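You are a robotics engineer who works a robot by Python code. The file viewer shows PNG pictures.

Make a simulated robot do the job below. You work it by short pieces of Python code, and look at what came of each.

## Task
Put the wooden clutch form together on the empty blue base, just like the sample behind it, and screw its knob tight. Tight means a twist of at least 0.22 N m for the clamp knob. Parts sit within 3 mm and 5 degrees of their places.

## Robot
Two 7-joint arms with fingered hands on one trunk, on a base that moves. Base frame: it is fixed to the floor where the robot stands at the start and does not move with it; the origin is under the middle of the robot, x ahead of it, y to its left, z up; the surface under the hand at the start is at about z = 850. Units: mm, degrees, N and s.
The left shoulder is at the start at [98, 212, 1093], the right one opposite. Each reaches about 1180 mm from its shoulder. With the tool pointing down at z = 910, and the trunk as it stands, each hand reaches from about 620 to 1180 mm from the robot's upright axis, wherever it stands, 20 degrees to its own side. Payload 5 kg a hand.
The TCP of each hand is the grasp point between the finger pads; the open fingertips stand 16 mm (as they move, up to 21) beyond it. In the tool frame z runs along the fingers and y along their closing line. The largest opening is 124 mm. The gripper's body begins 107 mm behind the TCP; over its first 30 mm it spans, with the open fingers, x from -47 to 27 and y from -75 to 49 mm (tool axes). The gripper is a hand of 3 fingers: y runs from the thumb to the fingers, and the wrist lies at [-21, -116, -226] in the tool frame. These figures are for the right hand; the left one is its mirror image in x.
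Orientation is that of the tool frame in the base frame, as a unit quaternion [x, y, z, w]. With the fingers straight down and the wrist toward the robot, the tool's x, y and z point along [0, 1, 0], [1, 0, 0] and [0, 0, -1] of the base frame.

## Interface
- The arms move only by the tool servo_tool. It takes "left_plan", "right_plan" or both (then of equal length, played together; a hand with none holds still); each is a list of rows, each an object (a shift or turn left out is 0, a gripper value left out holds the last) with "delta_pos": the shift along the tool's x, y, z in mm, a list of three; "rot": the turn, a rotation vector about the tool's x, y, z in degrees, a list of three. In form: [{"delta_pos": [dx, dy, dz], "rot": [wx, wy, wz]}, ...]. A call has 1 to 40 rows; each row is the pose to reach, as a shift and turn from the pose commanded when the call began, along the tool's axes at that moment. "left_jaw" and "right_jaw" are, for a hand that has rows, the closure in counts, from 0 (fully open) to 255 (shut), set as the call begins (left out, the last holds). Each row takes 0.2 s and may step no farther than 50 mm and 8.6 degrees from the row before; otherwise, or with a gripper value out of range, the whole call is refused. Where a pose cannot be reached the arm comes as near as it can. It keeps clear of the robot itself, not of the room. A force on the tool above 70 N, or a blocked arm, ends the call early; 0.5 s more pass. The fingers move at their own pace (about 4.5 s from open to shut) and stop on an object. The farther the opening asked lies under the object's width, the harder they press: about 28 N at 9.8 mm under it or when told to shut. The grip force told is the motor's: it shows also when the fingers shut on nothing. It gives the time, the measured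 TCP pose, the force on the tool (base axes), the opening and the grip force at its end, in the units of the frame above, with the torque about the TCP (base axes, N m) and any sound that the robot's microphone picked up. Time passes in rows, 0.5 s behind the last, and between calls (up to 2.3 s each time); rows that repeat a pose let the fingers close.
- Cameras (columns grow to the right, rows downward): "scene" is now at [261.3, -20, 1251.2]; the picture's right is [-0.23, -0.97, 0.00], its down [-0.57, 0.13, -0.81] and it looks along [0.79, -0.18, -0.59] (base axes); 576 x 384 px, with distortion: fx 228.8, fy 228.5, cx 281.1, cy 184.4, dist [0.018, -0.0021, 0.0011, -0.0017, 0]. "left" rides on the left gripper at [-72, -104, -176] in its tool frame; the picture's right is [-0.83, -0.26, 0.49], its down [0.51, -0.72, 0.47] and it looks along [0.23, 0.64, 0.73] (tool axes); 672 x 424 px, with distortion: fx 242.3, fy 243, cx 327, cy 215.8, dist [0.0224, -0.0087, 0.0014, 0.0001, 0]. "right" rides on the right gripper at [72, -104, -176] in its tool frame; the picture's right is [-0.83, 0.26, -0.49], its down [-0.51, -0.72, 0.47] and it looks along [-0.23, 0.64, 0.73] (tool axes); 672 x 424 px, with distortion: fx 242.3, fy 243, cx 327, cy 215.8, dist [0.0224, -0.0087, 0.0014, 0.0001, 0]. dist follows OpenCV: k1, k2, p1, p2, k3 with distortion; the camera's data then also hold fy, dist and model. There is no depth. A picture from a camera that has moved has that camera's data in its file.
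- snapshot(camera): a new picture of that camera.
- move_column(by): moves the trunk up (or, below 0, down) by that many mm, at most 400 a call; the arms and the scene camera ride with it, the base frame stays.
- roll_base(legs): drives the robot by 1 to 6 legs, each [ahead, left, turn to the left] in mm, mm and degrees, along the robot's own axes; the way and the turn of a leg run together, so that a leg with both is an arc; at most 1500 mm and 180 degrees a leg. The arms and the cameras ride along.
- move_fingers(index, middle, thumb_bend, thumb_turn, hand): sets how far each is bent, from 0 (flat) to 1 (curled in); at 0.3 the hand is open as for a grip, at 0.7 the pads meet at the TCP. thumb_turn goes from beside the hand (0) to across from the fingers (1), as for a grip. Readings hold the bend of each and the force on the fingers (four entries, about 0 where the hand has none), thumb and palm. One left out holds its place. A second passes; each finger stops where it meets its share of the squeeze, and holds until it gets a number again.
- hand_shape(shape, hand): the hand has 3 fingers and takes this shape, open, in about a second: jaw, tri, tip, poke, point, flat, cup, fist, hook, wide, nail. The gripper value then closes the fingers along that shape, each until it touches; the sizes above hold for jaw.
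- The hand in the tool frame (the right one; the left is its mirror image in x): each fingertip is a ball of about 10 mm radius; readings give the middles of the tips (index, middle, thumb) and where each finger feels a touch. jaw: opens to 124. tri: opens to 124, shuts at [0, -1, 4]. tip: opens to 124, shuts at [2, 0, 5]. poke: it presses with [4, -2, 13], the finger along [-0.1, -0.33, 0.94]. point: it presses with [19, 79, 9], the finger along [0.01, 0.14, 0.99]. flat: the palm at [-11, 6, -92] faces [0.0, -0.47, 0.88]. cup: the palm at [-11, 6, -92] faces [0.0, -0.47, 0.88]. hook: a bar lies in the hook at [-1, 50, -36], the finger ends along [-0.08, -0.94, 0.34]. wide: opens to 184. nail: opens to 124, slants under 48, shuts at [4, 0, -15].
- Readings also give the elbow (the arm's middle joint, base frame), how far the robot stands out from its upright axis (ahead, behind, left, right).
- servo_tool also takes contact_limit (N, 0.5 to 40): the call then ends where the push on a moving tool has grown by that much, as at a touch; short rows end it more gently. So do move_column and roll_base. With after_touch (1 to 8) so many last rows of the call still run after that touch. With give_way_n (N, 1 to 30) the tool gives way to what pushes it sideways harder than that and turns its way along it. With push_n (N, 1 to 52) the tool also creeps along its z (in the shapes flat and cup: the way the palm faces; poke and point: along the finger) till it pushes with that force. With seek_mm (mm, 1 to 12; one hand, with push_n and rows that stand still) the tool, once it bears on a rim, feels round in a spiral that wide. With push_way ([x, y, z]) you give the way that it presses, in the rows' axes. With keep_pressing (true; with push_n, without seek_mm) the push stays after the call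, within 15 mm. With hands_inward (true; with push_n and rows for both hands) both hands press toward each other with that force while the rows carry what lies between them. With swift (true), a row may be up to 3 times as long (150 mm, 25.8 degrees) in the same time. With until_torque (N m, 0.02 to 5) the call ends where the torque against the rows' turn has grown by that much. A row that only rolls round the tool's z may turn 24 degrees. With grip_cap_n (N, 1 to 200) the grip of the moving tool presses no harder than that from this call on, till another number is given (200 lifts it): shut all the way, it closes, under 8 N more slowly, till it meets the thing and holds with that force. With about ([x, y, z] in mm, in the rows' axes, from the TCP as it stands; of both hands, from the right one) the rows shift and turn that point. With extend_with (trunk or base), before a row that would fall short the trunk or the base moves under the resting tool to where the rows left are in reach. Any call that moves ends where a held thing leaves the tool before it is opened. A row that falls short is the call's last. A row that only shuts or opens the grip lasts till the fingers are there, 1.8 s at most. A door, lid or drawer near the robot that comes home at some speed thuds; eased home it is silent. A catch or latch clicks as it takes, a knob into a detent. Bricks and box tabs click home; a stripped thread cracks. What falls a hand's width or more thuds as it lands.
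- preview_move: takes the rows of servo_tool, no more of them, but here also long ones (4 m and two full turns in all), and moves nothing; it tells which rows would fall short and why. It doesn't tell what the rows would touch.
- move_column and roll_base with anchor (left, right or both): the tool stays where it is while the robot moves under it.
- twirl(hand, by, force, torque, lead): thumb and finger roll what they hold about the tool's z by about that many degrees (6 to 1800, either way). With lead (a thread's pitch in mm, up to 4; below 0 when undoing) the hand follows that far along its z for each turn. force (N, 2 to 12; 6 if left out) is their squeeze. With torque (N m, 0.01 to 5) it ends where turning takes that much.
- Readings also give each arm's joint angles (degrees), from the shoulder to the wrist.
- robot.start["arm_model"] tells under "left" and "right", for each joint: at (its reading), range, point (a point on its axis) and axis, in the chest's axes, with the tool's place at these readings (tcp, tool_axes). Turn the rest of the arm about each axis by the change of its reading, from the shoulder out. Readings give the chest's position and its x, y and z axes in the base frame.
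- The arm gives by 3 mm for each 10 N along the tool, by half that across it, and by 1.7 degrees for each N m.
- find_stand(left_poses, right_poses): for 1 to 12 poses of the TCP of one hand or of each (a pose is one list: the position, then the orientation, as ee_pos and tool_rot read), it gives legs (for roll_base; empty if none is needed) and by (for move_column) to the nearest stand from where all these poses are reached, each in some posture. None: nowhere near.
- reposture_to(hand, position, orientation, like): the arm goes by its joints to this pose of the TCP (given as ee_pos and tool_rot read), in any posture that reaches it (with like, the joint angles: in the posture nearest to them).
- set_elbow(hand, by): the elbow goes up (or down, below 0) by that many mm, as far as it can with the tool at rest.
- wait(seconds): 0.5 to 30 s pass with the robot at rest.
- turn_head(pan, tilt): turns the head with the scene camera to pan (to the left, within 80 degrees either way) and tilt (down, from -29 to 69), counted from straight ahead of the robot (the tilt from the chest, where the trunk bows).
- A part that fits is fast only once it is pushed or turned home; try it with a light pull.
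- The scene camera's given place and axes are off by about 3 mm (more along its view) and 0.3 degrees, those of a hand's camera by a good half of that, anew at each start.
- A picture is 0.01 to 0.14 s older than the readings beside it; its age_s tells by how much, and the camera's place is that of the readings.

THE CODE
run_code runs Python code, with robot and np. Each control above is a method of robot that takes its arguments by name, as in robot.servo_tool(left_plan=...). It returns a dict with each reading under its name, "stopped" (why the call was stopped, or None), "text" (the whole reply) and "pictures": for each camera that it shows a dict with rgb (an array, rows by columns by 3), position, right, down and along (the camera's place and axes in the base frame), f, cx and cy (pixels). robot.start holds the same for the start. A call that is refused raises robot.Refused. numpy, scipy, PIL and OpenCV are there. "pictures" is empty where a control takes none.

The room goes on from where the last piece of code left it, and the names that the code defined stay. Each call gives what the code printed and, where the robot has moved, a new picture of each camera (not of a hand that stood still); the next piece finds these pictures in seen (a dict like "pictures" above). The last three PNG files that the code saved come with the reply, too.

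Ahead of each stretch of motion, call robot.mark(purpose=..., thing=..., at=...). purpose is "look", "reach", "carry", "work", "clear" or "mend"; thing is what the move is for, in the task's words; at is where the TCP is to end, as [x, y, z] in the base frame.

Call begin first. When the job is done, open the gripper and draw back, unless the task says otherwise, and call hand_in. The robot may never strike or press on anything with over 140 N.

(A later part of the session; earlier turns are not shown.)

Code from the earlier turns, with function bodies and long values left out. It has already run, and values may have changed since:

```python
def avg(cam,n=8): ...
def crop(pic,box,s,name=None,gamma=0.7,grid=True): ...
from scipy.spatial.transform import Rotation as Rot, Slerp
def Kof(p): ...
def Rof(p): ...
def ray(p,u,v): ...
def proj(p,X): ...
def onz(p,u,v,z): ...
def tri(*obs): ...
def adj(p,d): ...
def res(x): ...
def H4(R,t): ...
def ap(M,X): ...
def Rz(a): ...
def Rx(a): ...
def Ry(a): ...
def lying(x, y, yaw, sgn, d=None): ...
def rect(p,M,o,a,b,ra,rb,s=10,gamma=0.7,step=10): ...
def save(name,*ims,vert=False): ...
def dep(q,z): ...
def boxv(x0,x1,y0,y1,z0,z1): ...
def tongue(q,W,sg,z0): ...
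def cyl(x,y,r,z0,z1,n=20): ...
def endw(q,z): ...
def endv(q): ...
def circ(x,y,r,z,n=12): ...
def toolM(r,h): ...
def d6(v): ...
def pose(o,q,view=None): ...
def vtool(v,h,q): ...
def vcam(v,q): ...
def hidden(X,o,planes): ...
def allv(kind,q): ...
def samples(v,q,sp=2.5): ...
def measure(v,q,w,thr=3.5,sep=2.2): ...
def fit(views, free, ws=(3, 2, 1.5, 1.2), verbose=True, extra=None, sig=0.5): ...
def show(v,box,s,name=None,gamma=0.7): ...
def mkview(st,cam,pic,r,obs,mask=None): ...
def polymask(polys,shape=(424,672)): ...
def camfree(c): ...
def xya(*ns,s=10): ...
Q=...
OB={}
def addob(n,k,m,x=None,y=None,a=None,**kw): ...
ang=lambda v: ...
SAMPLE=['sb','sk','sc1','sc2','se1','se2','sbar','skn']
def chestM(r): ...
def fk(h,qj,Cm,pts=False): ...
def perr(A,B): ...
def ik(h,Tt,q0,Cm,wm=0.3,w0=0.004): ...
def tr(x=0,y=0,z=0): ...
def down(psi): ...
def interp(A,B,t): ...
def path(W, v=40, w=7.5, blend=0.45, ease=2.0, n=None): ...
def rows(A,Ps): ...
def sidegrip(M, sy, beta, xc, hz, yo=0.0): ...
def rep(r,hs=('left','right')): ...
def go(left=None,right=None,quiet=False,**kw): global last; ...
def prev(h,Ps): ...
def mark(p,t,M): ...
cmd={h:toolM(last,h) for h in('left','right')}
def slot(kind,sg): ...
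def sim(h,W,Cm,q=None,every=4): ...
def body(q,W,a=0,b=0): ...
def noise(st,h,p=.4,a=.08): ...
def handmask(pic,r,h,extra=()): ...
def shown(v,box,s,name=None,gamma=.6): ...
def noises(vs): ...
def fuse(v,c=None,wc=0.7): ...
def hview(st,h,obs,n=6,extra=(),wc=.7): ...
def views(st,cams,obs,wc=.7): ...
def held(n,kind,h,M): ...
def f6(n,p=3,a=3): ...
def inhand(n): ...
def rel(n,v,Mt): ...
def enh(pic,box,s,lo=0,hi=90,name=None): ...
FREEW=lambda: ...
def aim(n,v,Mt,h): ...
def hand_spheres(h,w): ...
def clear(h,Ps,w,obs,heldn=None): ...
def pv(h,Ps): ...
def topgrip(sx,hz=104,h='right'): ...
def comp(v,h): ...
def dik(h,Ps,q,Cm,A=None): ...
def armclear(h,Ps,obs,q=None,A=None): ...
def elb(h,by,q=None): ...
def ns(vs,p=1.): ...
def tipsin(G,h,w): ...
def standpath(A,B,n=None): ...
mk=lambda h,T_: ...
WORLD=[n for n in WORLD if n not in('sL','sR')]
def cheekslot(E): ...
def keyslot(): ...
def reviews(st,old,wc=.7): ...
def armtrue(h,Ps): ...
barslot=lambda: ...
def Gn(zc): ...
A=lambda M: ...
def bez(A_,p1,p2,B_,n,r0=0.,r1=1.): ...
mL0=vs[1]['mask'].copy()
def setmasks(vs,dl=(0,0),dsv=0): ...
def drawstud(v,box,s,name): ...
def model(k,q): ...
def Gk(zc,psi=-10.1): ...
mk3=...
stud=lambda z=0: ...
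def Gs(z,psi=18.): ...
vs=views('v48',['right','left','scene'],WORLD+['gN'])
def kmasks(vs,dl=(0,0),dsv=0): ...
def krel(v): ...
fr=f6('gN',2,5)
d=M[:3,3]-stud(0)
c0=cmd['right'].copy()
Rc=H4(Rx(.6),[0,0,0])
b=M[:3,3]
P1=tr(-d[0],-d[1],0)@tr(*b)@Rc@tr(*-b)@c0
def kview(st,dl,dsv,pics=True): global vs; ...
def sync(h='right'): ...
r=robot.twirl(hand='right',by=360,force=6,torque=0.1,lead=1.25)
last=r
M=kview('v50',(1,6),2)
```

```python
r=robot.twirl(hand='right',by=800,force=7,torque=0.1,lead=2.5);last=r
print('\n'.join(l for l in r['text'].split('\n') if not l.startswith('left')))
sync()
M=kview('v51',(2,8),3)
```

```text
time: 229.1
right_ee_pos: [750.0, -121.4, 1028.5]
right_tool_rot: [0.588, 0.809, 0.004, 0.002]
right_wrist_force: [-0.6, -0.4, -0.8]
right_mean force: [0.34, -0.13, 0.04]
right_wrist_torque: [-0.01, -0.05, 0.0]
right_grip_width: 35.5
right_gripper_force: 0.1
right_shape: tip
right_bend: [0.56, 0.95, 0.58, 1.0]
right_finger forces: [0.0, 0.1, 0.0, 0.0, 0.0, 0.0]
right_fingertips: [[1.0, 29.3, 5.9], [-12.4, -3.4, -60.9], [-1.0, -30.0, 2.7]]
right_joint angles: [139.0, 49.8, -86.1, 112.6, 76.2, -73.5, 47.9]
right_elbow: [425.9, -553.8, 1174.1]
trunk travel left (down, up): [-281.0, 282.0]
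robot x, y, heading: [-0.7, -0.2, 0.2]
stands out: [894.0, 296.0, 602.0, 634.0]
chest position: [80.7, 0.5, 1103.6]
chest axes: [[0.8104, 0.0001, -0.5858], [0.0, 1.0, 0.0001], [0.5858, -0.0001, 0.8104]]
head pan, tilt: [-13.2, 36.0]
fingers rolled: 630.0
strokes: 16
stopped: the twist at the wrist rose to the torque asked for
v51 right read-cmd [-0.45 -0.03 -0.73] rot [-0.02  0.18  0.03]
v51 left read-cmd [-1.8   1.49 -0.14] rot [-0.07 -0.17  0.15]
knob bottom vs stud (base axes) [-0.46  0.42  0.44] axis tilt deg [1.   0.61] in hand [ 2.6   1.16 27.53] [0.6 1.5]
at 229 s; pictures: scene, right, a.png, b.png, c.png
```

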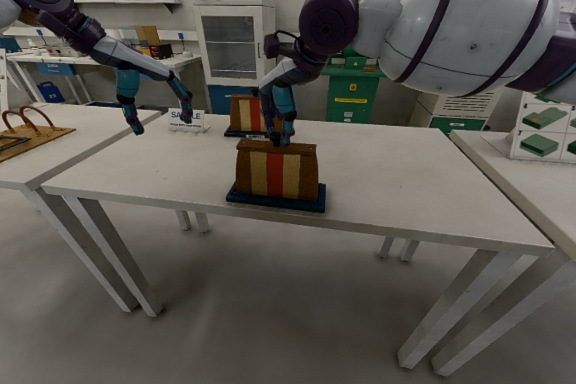

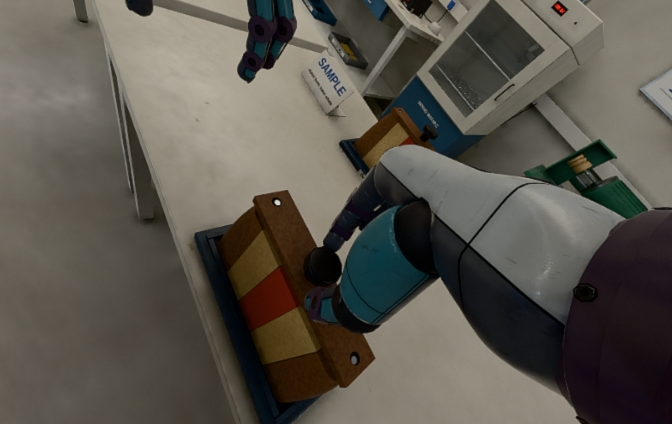

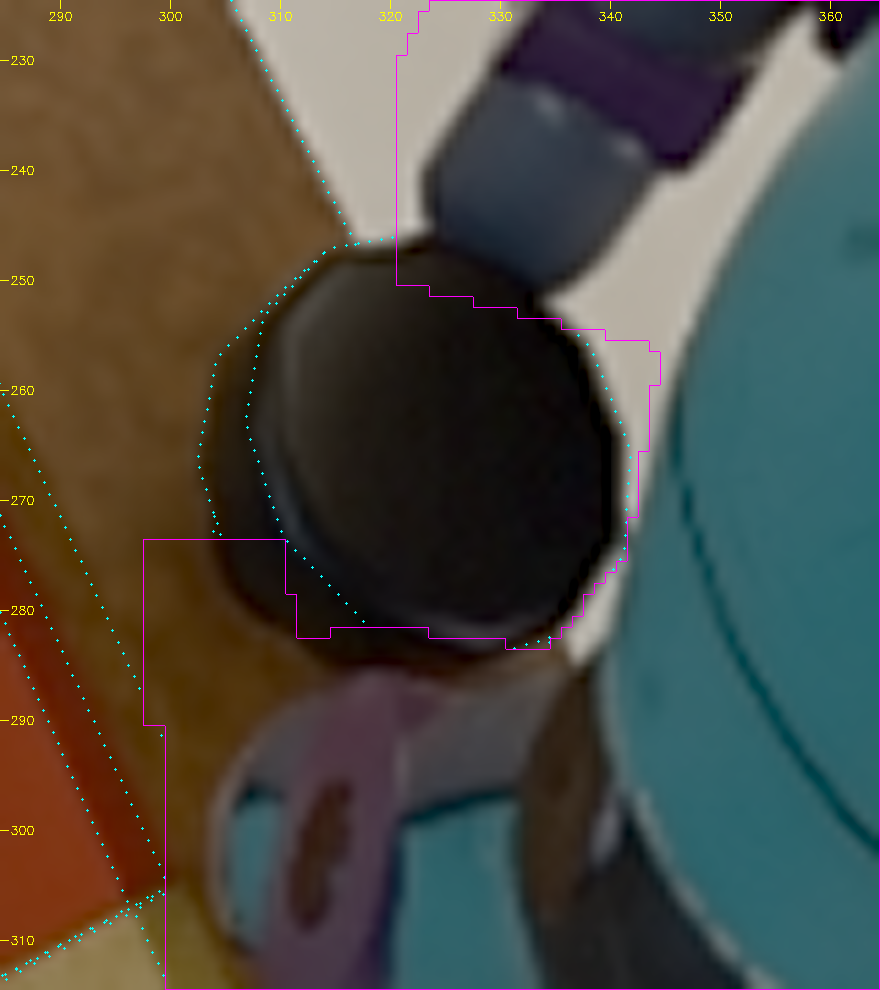

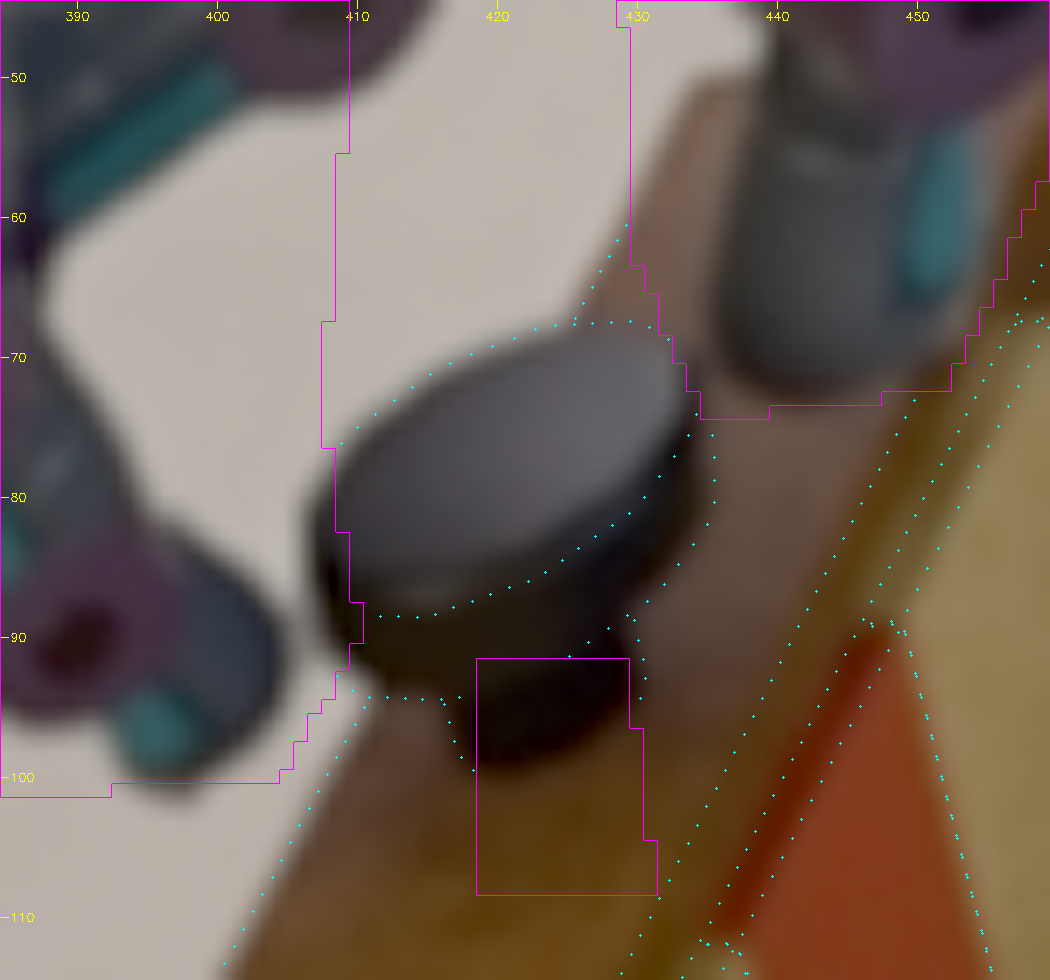

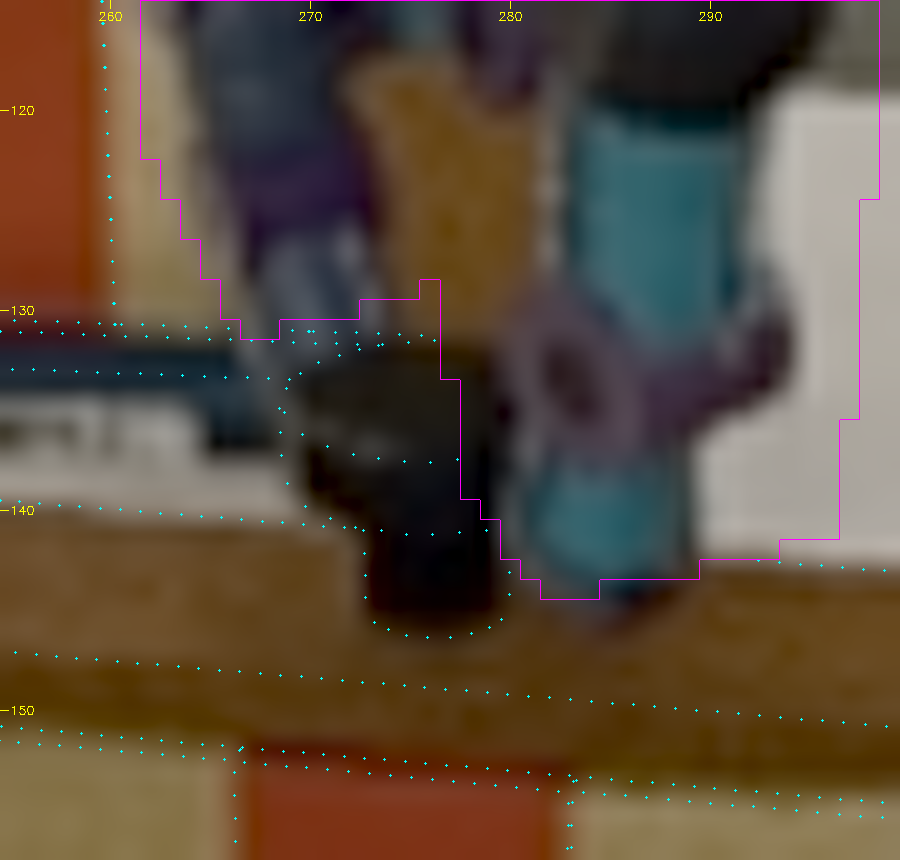

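```python
PARTS=['E1','C1','K','C2','E2','B']
Qs=dict(Q)
def fitall(vs,knob=True):
    st=vs[0]['st']
    fr={**xya('base',s=3),**xya(*PARTS,s=3),**ns(vs,1.)}
    for i in range(6):
        if '%s.l%d'%(st,i) in fr: fr['%s.l%d'%(st,i)]=(Q['v44.l%d'%i],.4 if i<3 else .05)
    if knob:
        fr.update({k:(Q[k],s) for k,s in f6('gN',2,5).items()});fr['gN.3']=(0,1);fr['gN.4']=(0,1)
    fit(vs,fr)
    print({n:[round(Q[n+'.'+k]-Qs[n+'.'+k],2) for k in 'xya'] for n in ['base']+PARTS})
fitall(vs);M=krel(vs[0])
shown(vs[0],(180,170,400,424),5,'a.png');shown(vs[1],(360,30,520,245),5,'b.png');shown(vs[2],(215,110,335,220),10,'c.png');
```

```text
{'v51r:base': (168, 0.27), 'v51r:sb': (8, 0.14), 'v51r:sk': (1, 0.11), 'v51r:sc2': (10, 0.09), 'v51r:se2': (22, 0.09), 'v51r:sbar': (35, 0.09), 'v51r:E1': (20, 0.08), 'v51r:E2': (47, 0.16), 'v51r:C1': (36, 0.05), 'v51r:C2': (43, 0.11), 'v51r:K': (36, 0.09), 'v51r:B': (197, 0.13), 'v51r:gN': (36, 0.24), 'v51l:E1': (21, 0.08), 'v51l:E2': (35, 0.09), 'v51l:C1': (52, 0.08), 'v51l:C2': (47, 0.05), 'v51l:K': (50, 0.08), 'v51l:B': (91, 0.15), 'v51l:gN': (28, 0.34), 'v51s:base': (40, 0.19), 'v51s:sb': (15, 0.12), 'v51s:sk': (24, 0.07), 'v51s:sc1': (11, 0.09), 'v51s:sc2': (24, 0.09), 'v51s:se2': (18, 0.12), 'v51s:sbar': (21, 0.16), 'v51s:E1': (14, 0.16), 'v51s:E2': (31, 0.18), 'v51s:C1': (35, 0.15), 'v51s:C2': (36, 0.14), 'v51s:K': (36, 0.24), 'v51s:B': (56, 0.12), 'v51s:gN': (9, 0.11)}
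base.x 751.15~0.35; base.y -119.39~0.31; base.a -112.99~0.13; E1.x -1.34~0.31; E1.y -1.08~0.44; E1.a 0.81~1.75; C1.x -1.07~0.23; C1.y -1.34~0.19; C1.a -0.30~0.33; K.x -0.00~0.25; K.y -1.25~0.18; K.a -0.61~0.33; C2.x -0.73~0.23; C2.y -1.18~0.22; C2.a 0.65~0.32; E2.x -0.30~0.23; E2.y -1.01~0.25; E2.a -0.57~0.33; B.x -1.27~0.19; B.y -0.93~0.17; B.a 0.93~0.13; v51.r0 -0.05~0.32; v51.r1 -0.12~0.35; v51.r2 0.87~0.15; v51.r3 -0.11~0.03; v51.r4 -0.02~0.06; v51.r5 0.04~0.04; v51.l0 -0.88~0.33; v51.l1 -1.55~0.34; v51.l2 0.13~0.29; v51.l3 0.03~0.05; v51.l4 -0.04~0.04; v51.l5 0.14~0.04; v51.s0 0.18~0.50; v51.s1 0.08~0.45; v51.s2 0.10~0.52; v51.s3 -0.01~0.04; v51.s4 -0.00~0.04; v51.s5 -0.00~0.07; gN.0 2.51~0.19; gN.1 1.48~0.25; gN.2 0.27~0.36; gN.3 0.41~0.73; gN.4 0.17~0.69; gN.5 -9.53~2.25
{'base': [1.05, -0.45, 0.19], 'E1': [-2.22, -1.1, -0.13], 'C1': [-1.88, -0.99, -0.86], 'K': [-0.95, -0.87, -0.39], 'C2': [-1.65, -1.1, 0.19], 'E2': [-1.42, -1.42, 0.37], 'B': [-1.78, -0.18, 0.58]}
knob bottom vs stud (base axes) [-0.15  0.76  0.1 ] axis tilt deg [0.16 0.04] in hand [ 3.11  0.91 26.52] [0.1 0.6]
at 229 s; pictures: a.png, b.png, c.png
```

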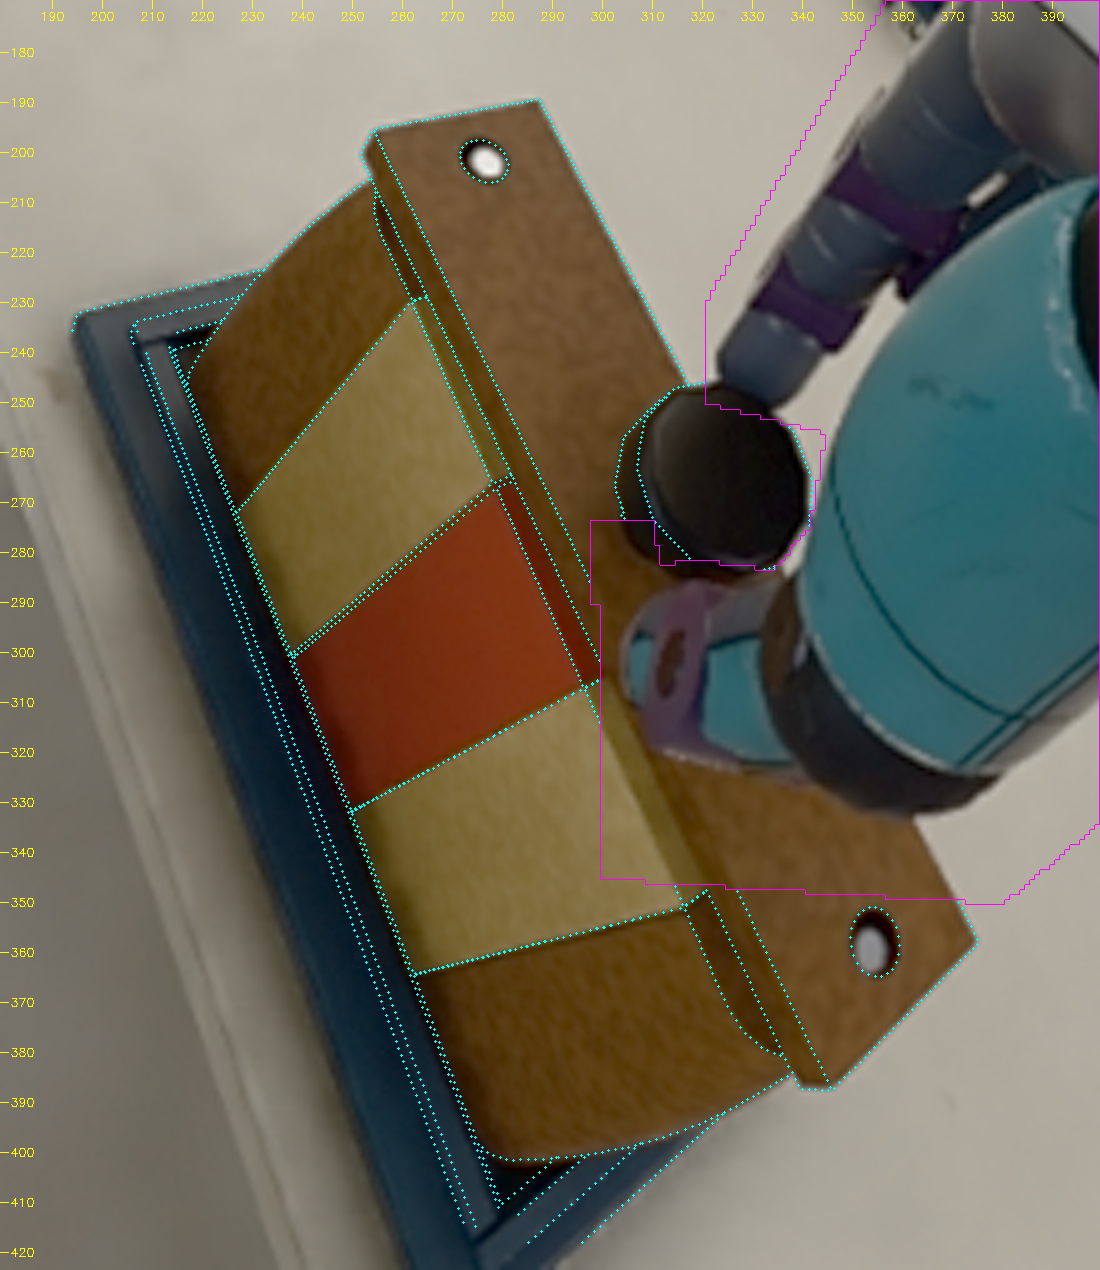

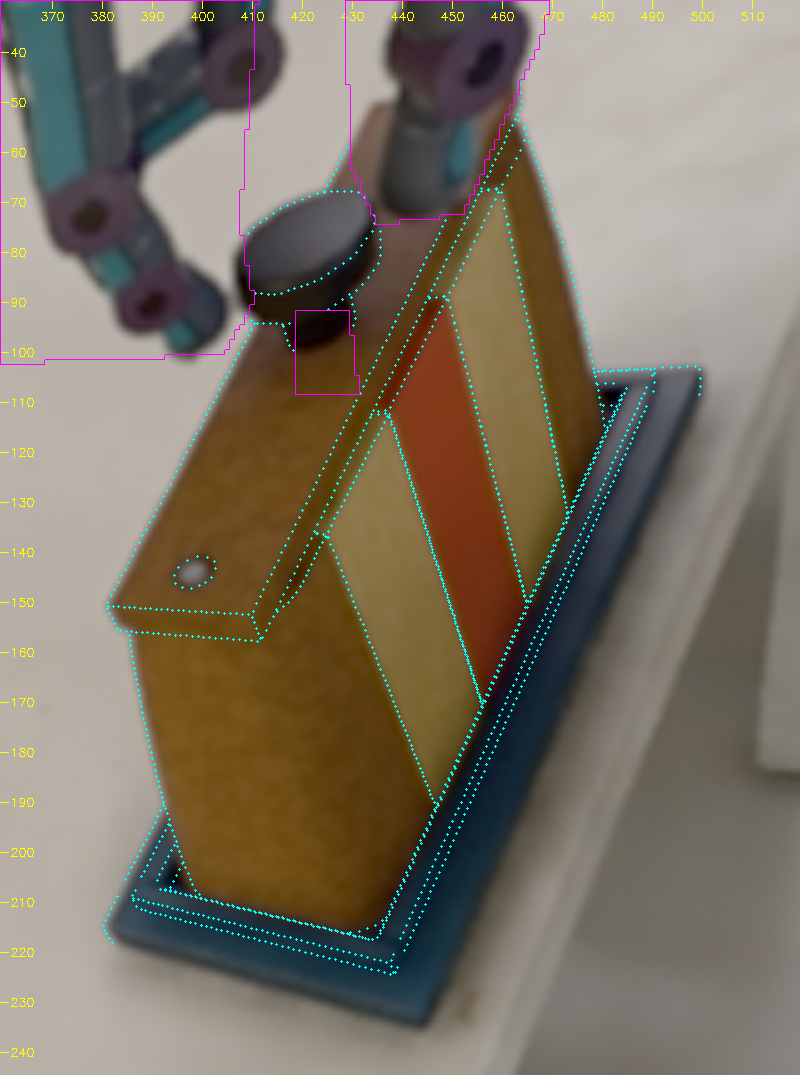

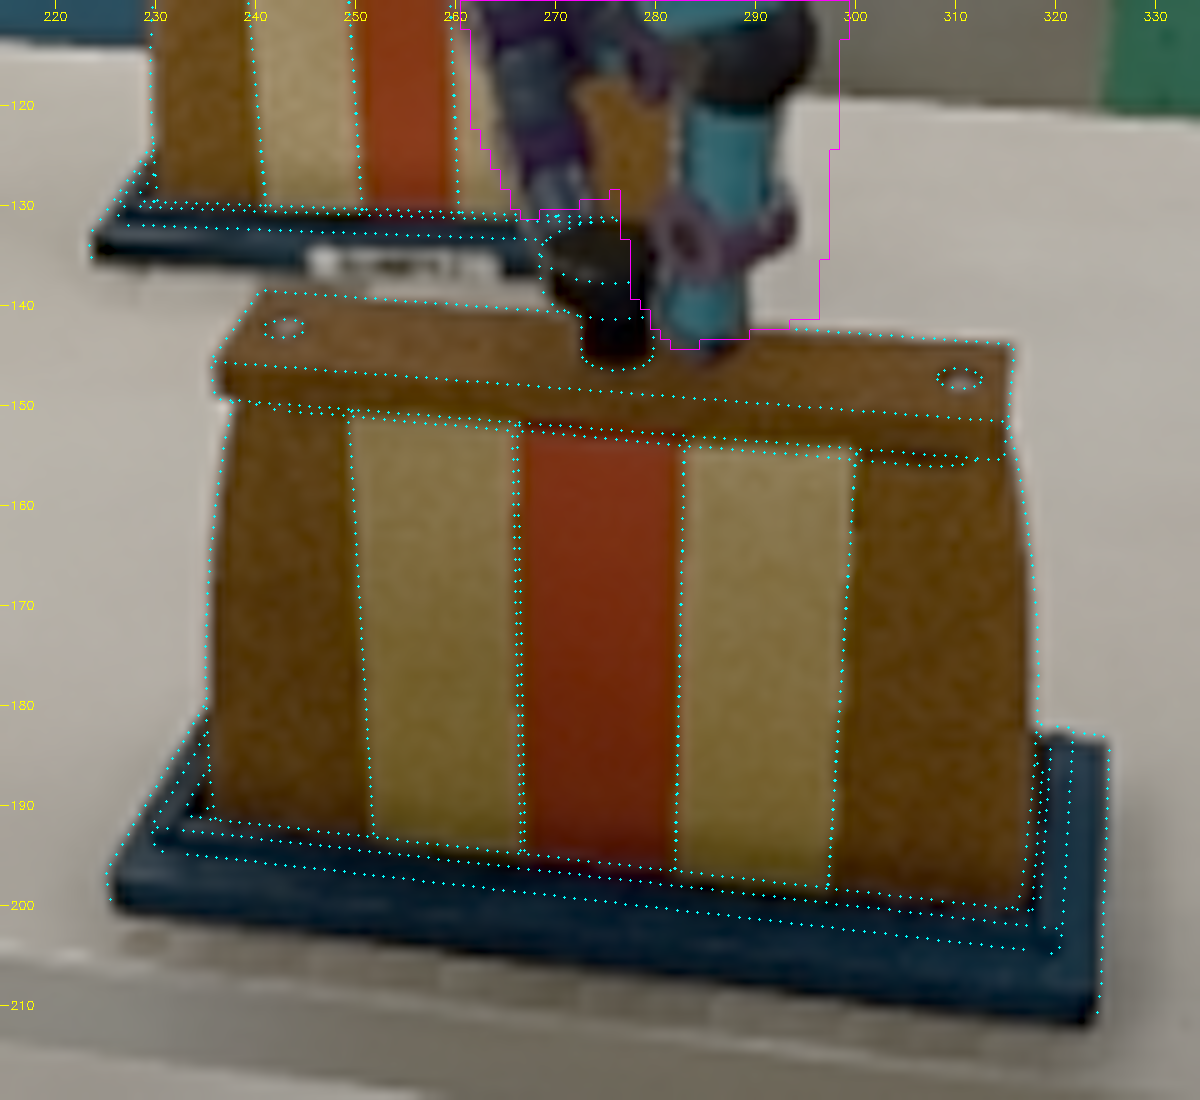

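```python
imL51=vs[1]['pic']['rgb'].astype(float).copy();imS51=vs[2]['pic']['rgb'].astype(float).copy()
P0=cmd['right']@tr(2.0,1.5,.5)
r=go(right=[P0]*5,right_jaw=255,grip_cap_n=24)
ax=np.array([.8,-.5,0])
turn=lambda P,a:P@tr(*ax)@H4(Rz(a),[0,0,0])@tr(*-ax)
F=np.array(last.get('right_mean force',last['right_wrist_force']))
if np.linalg.norm(F)<7 and min(last['right_finger forces'][0],last['right_finger forces'][4])>10:
    r=go(right=[turn(P0,2.*i) for i in range(1,31)],until_torque=0.27)
    print('turned',np.degrees(Rot.from_matrix(P0[:3,:3].T@Rot.from_quat(last['right_tool_rot']).as_matrix()).as_rotvec()).round(1))
    print('\n'.join(l for l in r['text'].split('\n') if not l.startswith('left')))
pl=avg('left',6);crop(pl,(360,30,520,245),5,'b.png');
```

```text
t 230.6 stopped None {}
right [750.5, -119.8, 1028.5] err [-0.31 -0.77  0.48  0.    0.    0.  ] F [0.8, -0.4, 1.0] M [0.03, -0.01, -0.03] w 29.3 g 24.0 
  ff [20.6, 0.0, 0.2, 0.0, 20.4, 0.0] tips [[2.0, 22.4, 4.3], [-13.3, -4.2, -66.9], [-0.2, -24.6, 3.3]] 
  q [138.9, 49.6, -86.1, 112.5, 76.0, -73.5, 48.2] elb [425.6, -554.1, 1171.7]
   {'left_mean force': [-0.35, 0.19, -0.09], 'right_mean force': [0.03, -0.89, 0.61], 'right_touch': [[1.8, 16.3, 5.6], None, [0.8, -18.6, 3.9]], "right joints allow a turn about the tool's z of": [150.0, -200.0]}
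t 233.7 stopped stopped in row 9 (right hand): the torque grew by the amount asked; the commanded pose is now the measured one {}
right [750.6, -120.3, 1028.7] err [0. 0. 0. 0. 0. 0.] F [0.3, -1.7, 0.0] M [0.0, 0.02, 0.29] w 28.4 g 24.2 
  ff [20.6, 0.1, 0.1, 0.0, 21.5, 0.1] tips [[2.6, 23.2, 4.9], [-13.9, -3.6, -70.7], [-3.4, -25.2, 3.7]] 
  q [140.3, 47.4, -87.6, 113.9, 70.6, -81.1, 65.3] elb [433.9, -539.1, 1180.6]
   {'right_touch': [[2.7, 16.1, 4.4], None, [-2.9, -17.9, 5.0]], "right joints allow a turn about the tool's z of": [140.0, -210.0], 'stopped in row 9 (right hand)': 'the torque grew by the amount asked; the commanded pose is now the measured one'}
turned [-0.2  0.2 15.1]
time: 233.7
right_ee_pos: [750.6, -120.3, 1028.7]
right_tool_rot: [0.689, 0.724, 0.007, 0.001]
right_wrist_force: [0.3, -1.7, 0.0]
right_wrist_torque: [0.0, 0.02, 0.29]
right_grip_width: 28.4
right_gripper_force: 24.2
right_shape: tip
right_bend: [0.61, 1.0, 0.6, 1.0]
right_finger forces: [20.6, 0.1, 0.1, 0.0, 21.5, 0.1]
right_fingertips: [[2.6, 23.2, 4.9], [-13.9, -3.6, -70.7], [-3.4, -25.2, 3.7]]
right_touch: [[2.7, 16.1, 4.4], -, [-2.9, -17.9, 5.0]]
right_joint angles: [140.3, 47.4, -87.6, 113.9, 70.6, -81.1, 65.3]
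right_elbow: [433.9, -539.1, 1180.6]
right joints allow a turn about the tool's z of: [140.0, -210.0]
trunk travel left (down, up): [-282.0, 281.0]
robot x, y, heading: [-0.7, -0.2, 0.2]
stands out: [894.0, 296.0, 602.0, 617.0]
chest position: [80.7, -0.8, 1105.4]
chest axes: [[0.8111, 0.0, -0.5849], [0.0001, 1.0, 0.0002], [0.5849, -0.0002, 0.8111]]
head pan, tilt: [-13.2, 36.0]
stopped in row 9 (right hand): the torque grew by the amount asked; the commanded pose is now the measured one
at 234 s; pictures: scene, right, b.png
```

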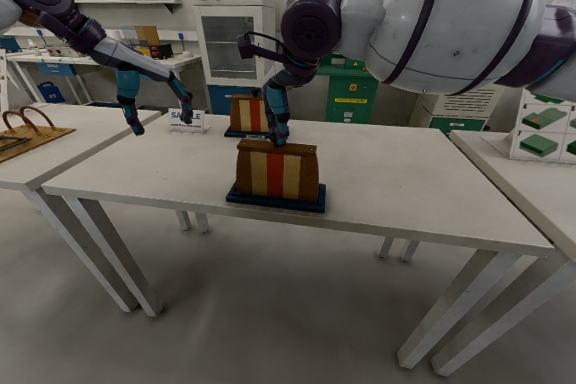

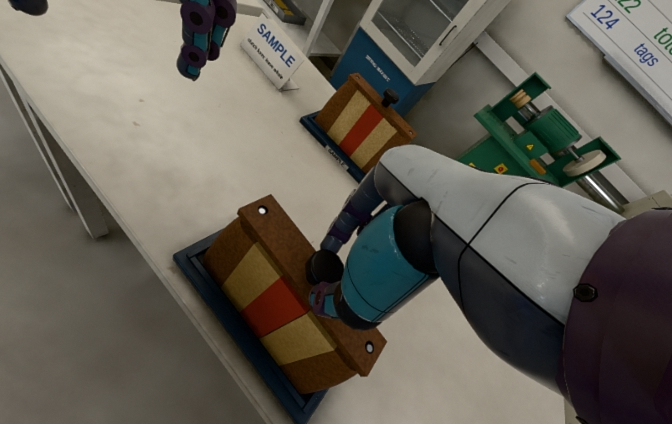

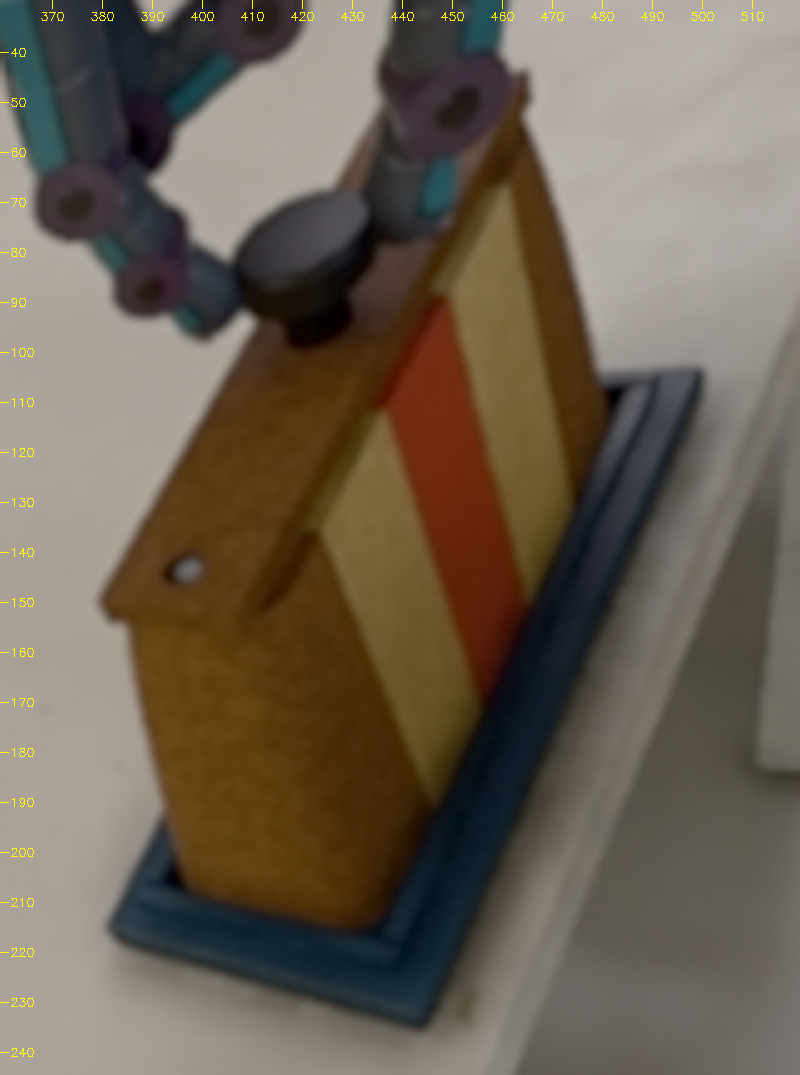

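```python
s=robot.snapshot(camera='right');print([k for k in s]);print(s.get('right_wrist_torque'))
if 'right_wrist_torque' in s:
    print([robot.snapshot(camera='right')['right_wrist_torque'][2] for i in range(10)])
else:
    r=robot.wait(seconds=.5);last=r;rep(r,('right',))
```

```text
['stopped', 'text', 'taken', 'pictures']
None
t 234.2 stopped None {}
right [750.5, -120.3, 1028.7] err [-0.1   0.    0.   -0.01  0.16  0.24] F [-0.5, -0.5, 0.2] M [0.01, 0.04, 0.25] w 28.1 g 24.0 
  ff [21.2, 0.1, 0.0, 0.0, 22.3, 0.0] tips [[2.6, 23.2, 4.9], [-13.9, -3.6, -70.7], [-3.4, -25.2, 3.7]] 
  q [140.2, 47.4, -87.6, 113.9, 70.6, -81.1, 65.2] elb [433.9, -539.1, 1180.6]
   {'left_mean force': [0.17, -0.04, -0.05], 'right_mean force': [-0.66, -1.0, 0.18], 'right_touch': [[3.3, 16.2, 6.7], None, [-2.1, -18.3, 3.4]]}
at 234 s; pictures: scene
```

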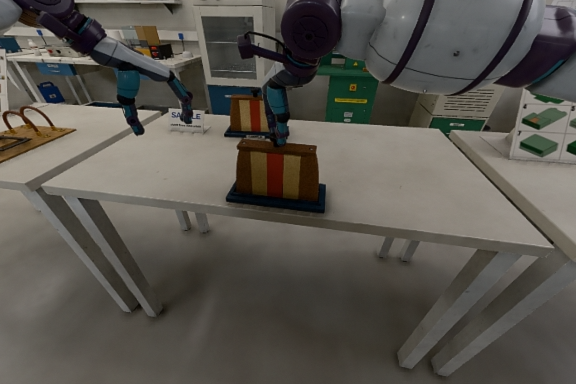

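```python
P1=cmd['right'].copy()
r=go(right=[turn(P1,a) for a in(2,4)],until_torque=0.12)
print([l for l in r['text'].split('\n') if 'sound' in l or 'heard' in l])
```

```text
t 235.0 stopped None {}
right [750.4, -120.3, 1028.7] err [-0.14  0.04  0.    0.06  0.22  0.68] F [-0.1, 0.1, -0.7] M [0.01, 0.06, 0.35] w 28.2 g 24.4 
  ff [21.9, 0.1, 0.0, 0.0, 22.5, 0.0] tips [[2.4, 22.8, 4.9], [-13.9, -3.6, -70.7], [-1.8, -25.0, 3.0]] 
  q [140.4, 46.8, -87.7, 114.0, 69.9, -83.1, 68.9] elb [440.0, -535.7, 1184.3]
   {'right_touch': [[0.7, 15.5, 5.7], None, [-2.2, -17.9, 4.4]], "right joints allow a turn about the tool's z of": [130.0, -220.0]}
[]
at 235 s; pictures: scene, right
```

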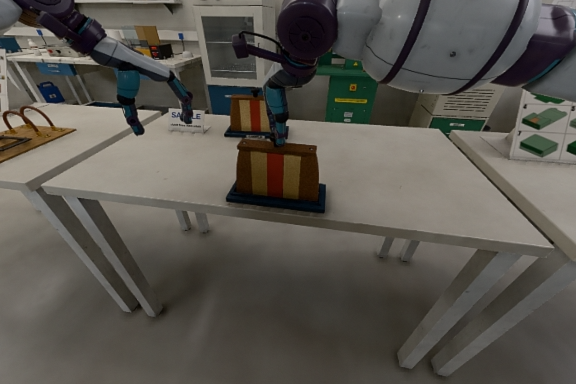

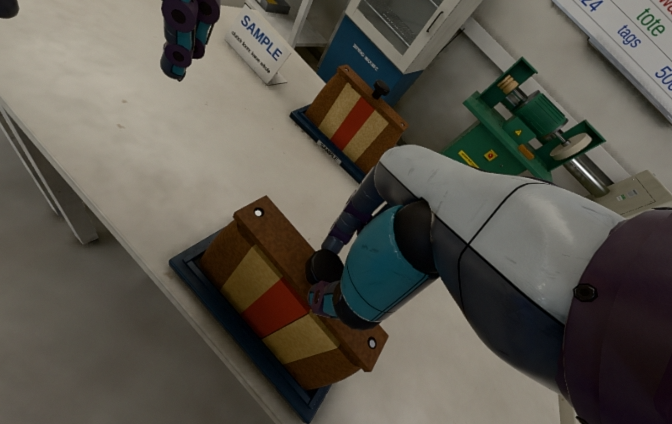

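```python
c0=cmd['right'].copy()
End=H4(down(10),[745,-250,1115])
Ps=[c0]*3+bez(c0,c0[:3,3]+[0,0,60],[747,-170,1110],End,8,.2,1)
pv('right',Ps)
mark('clear','clamp knob',End)
r=go(right=Ps,right_jaw=70)
addob('N','knob','on',0,-1,0,p='base',a0=0,f=lambda q:[0,0,q['pT']+134.95+q['Nz']]);Q['Nz']=0.
WORLD.append('N')
vs=views('v52',['right','left','scene'],WORLD)
for i in range(6): Q['v52.l%d'%i]=Q['v44.l%d'%i]
vs[0]['skip']=('skn',);vs[2]['skip']=('skn',);vs[1]['skip']=tuple(SAMPLE)
shown(vs[0],(100,80,420,424),3,'a.png');shown(vs[1],(360,30,520,245),5,'b.png');shown(vs[2],(205,75,345,220),8,'c.png');
```

```text
every row is in reach
t 239.2 stopped None {}
right [744.5, -250.4, 1112.5] err [-0.5  -0.4  -2.5   0.01 -0.16 -0.02] F [0.2, -0.4, 0.1] M [0.01, 0.02, -0.01] w 88.6 g 0.0 
  ff [0.1, 0.0, 0.1, 0.0, 0.0, 0.1] tips [[0.5, 53.8, 4.6], [-13.1, -3.7, -57.6], [-0.3, -56.8, 3.4]] 
  q [143.6, 58.9, -81.7, 108.8, 82.2, -81.1, 41.3] elb [360.4, -603.7, 1183.3]
   {"right joints allow a turn about the tool's z of": [120.0, -170.0]}
v52 right read-cmd [-0.34  0.08 -2.94] rot [ 0.02 -0.12 -0.17]
v52 left read-cmd [-1.65  1.3  -0.25] rot [-0.07 -0.17  0.15]
at 239 s; pictures: scene, right, a.png, b.png, c.png
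```

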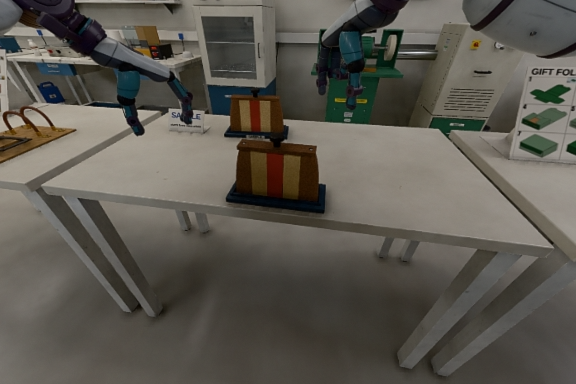

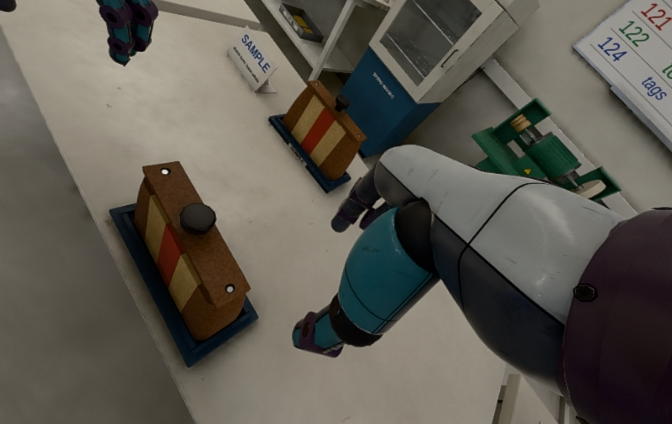

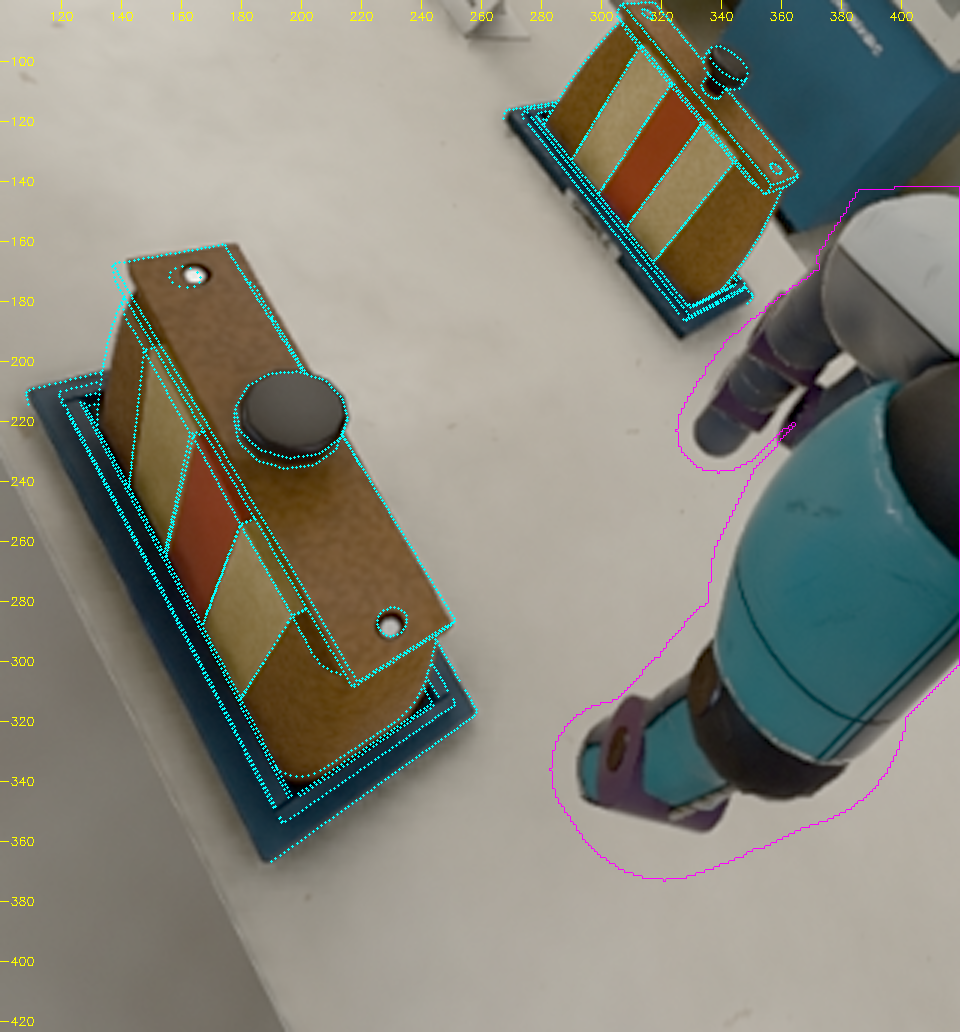

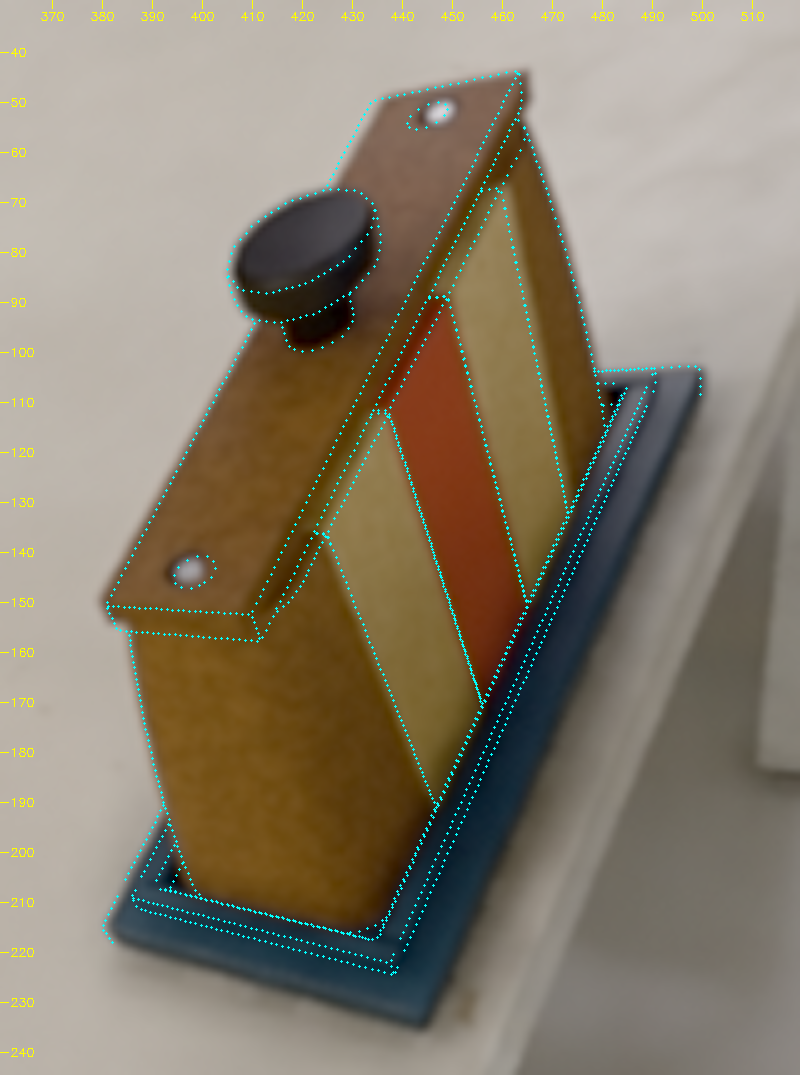

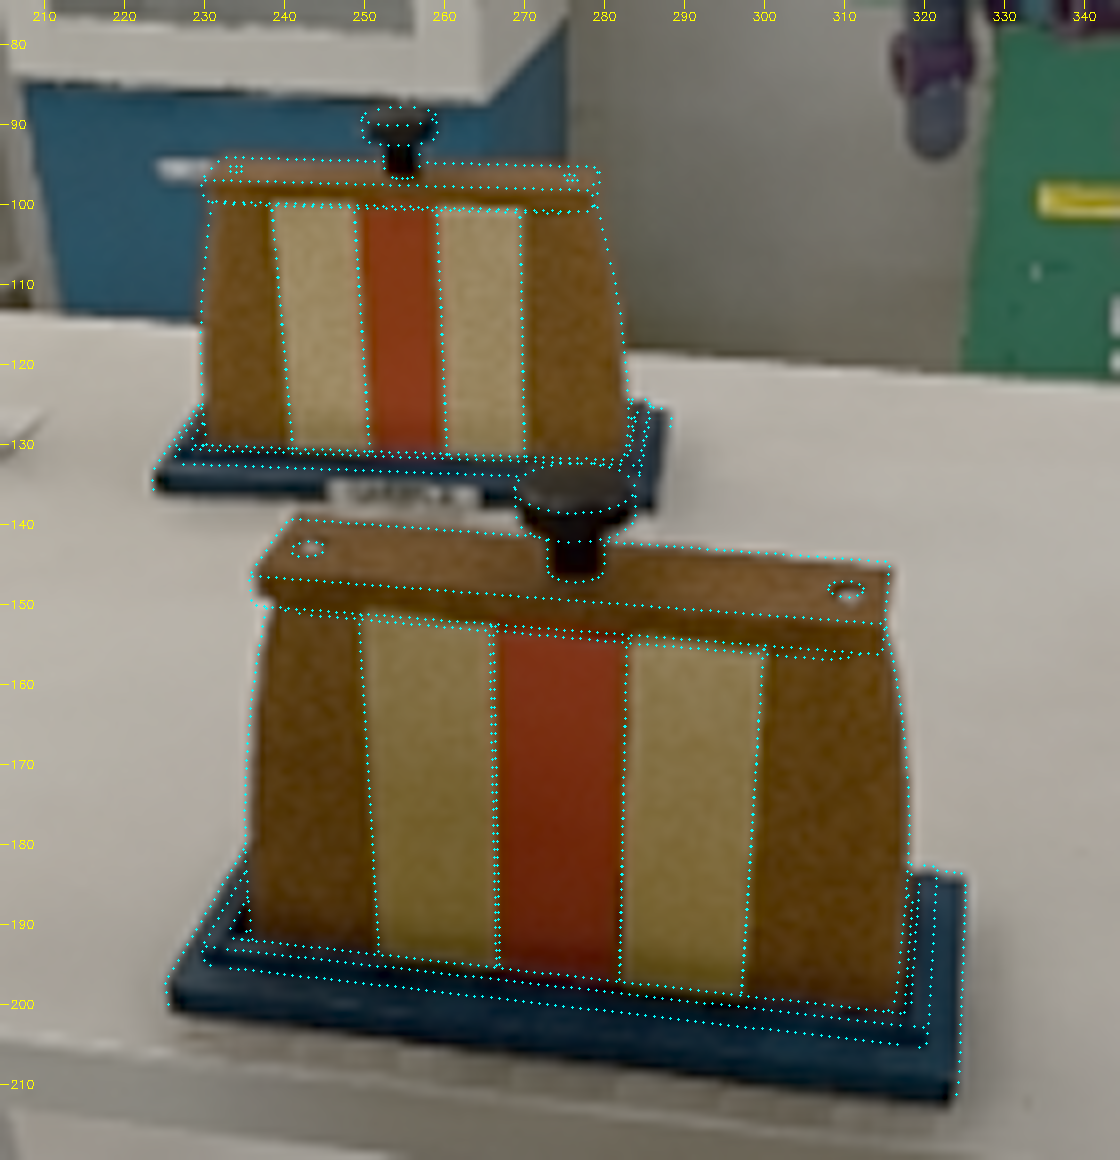

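```python
for k in 'xya': Q['base.'+k]=Qs['base.'+k]
Q.update({'B.x':-.5,'B.y':-.2,'B.a':-.7,'N.x':-.3,'N.y':-.2})
for n,x in zip(['E1','C1','K','C2','E2'],[-60,-40,0,40,60]):
    Q[n+'.x']=-.4;Q[n+'.y']=-.2-x*.008;Q[n+'.a']=-.5
fr={**xya(*PARTS,'N',s=3),'Nz':(0,2),**ns(vs,1.5)};fr['N.a']=(0,15)
fit(vs,fr,ws=(4,3,2,1.5),verbose=False)
fr={**xya('base',*PARTS,'N',s=3),'Nz':(0,2),**ns(vs,1.5)};fr['N.a']=(Q['N.a'],15)
fit(vs,fr,ws=(2,1.5,1.2))
print({n:[round(Q[n+'.'+k],2) for k in 'xya'] for n in ['base']+PARTS+['N']},Q['Nz'])
shown(vs[0],(100,150,270,375),5,'a.png');shown(vs[1],(360,30,520,245),5,'b.png');crop(vs[0]['pic'],(100,60,380,375),4,'c.png');
```

```text
{'v52r:base': (109, 0.17), 'v52r:sb': (43, 0.09), 'v52r:sk': (33, 0.07), 'v52r:sc1': (33, 0.08), 'v52r:sc2': (33, 0.06), 'v52r:se1': (33, 0.06), 'v52r:se2': (28, 0.05), 'v52r:sbar': (58, 0.1), 'v52r:E1': (31, 0.09), 'v52r:E2': (28, 0.09), 'v52r:C1': (45, 0.08), 'v52r:C2': (31, 0.07), 'v52r:K': (25, 0.17), 'v52r:B': (84, 0.1), 'v52r:N': (40, 0.14), 'v52l:base': (126, 0.38), 'v52l:E1': (49, 0.13), 'v52l:E2': (36, 0.06), 'v52l:C1': (59, 0.05), 'v52l:C2': (48, 0.07), 'v52l:K': (51, 0.09), 'v52l:B': (139, 0.12), 'v52l:N': (39, 0.25), 'v52s:base': (53, 0.1), 'v52s:sb': (20, 0.12), 'v52s:sk': (24, 0.06), 'v52s:sc1': (25, 0.05), 'v52s:sc2': (24, 0.08), 'v52s:se1': (20, 0.16), 'v52s:se2': (18, 0.14), 'v52s:sbar': (38, 0.15), 'v52s:E1': (29, 0.08), 'v52s:E2': (29, 0.08), 'v52s:C1': (34, 0.09), 'v52s:C2': (36, 0.12), 'v52s:K': (35, 0.37), 'v52s:B': (64, 0.11), 'v52s:N': (13, 0.21)}
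base.x 750.68~0.43; base.y -119.38~0.33; base.a -113.39~0.09; E1.x -1.11~0.28; E1.y 0.54~0.21; E1.a 0.50~0.44; C1.x -0.89~0.26; C1.y 0.49~0.18; C1.a -0.06~0.24; K.x 0.56~0.27; K.y -0.51~0.18; K.a -2.82~0.34; C2.x 0.37~0.29; C2.y -1.02~0.17; C2.a -0.23~0.30; E2.x 0.19~0.25; E2.y -1.05~0.20; E2.a -0.10~0.37; B.x -0.79~0.24; B.y 0.25~0.17; B.a -0.61~0.10; N.x -0.32~0.26; N.y -0.38~0.23; N.a -1.65~2.48; Nz -0.10~0.26; v52.r0 0.27~0.39; v52.r1 -0.01~0.53; v52.r2 1.79~0.32; v52.r3 0.06~0.04; v52.r4 0.01~0.06; v52.r5 -0.07~0.04; v52.l0 -0.16~0.48; v52.l1 -3.17~0.51; v52.l2 -0.86~0.46; v52.l3 0.05~0.07; v52.l4 -0.02~0.06; v52.l5 0.03~0.07; v52.s0 -0.09~0.52; v52.s1 0.18~0.46; v52.s2 0.13~0.51; v52.s3 0.01~0.04; v52.s4 0.00~0.04; v52.s5 -0.01~0.07
{'base': [750.68, -119.38, -113.39], 'E1': [-1.11, 0.54, 0.5], 'C1': [-0.89, 0.49, -0.06], 'K': [0.56, -0.51, -2.82], 'C2': [0.37, -1.02, -0.23], 'E2': [0.19, -1.05, -0.1], 'B': [-0.79, 0.25, -0.61], 'N': [-0.32, -0.38, -1.65]} -0.0992864600695277
at 239 s; pictures: a.png, b.png, c.png
```

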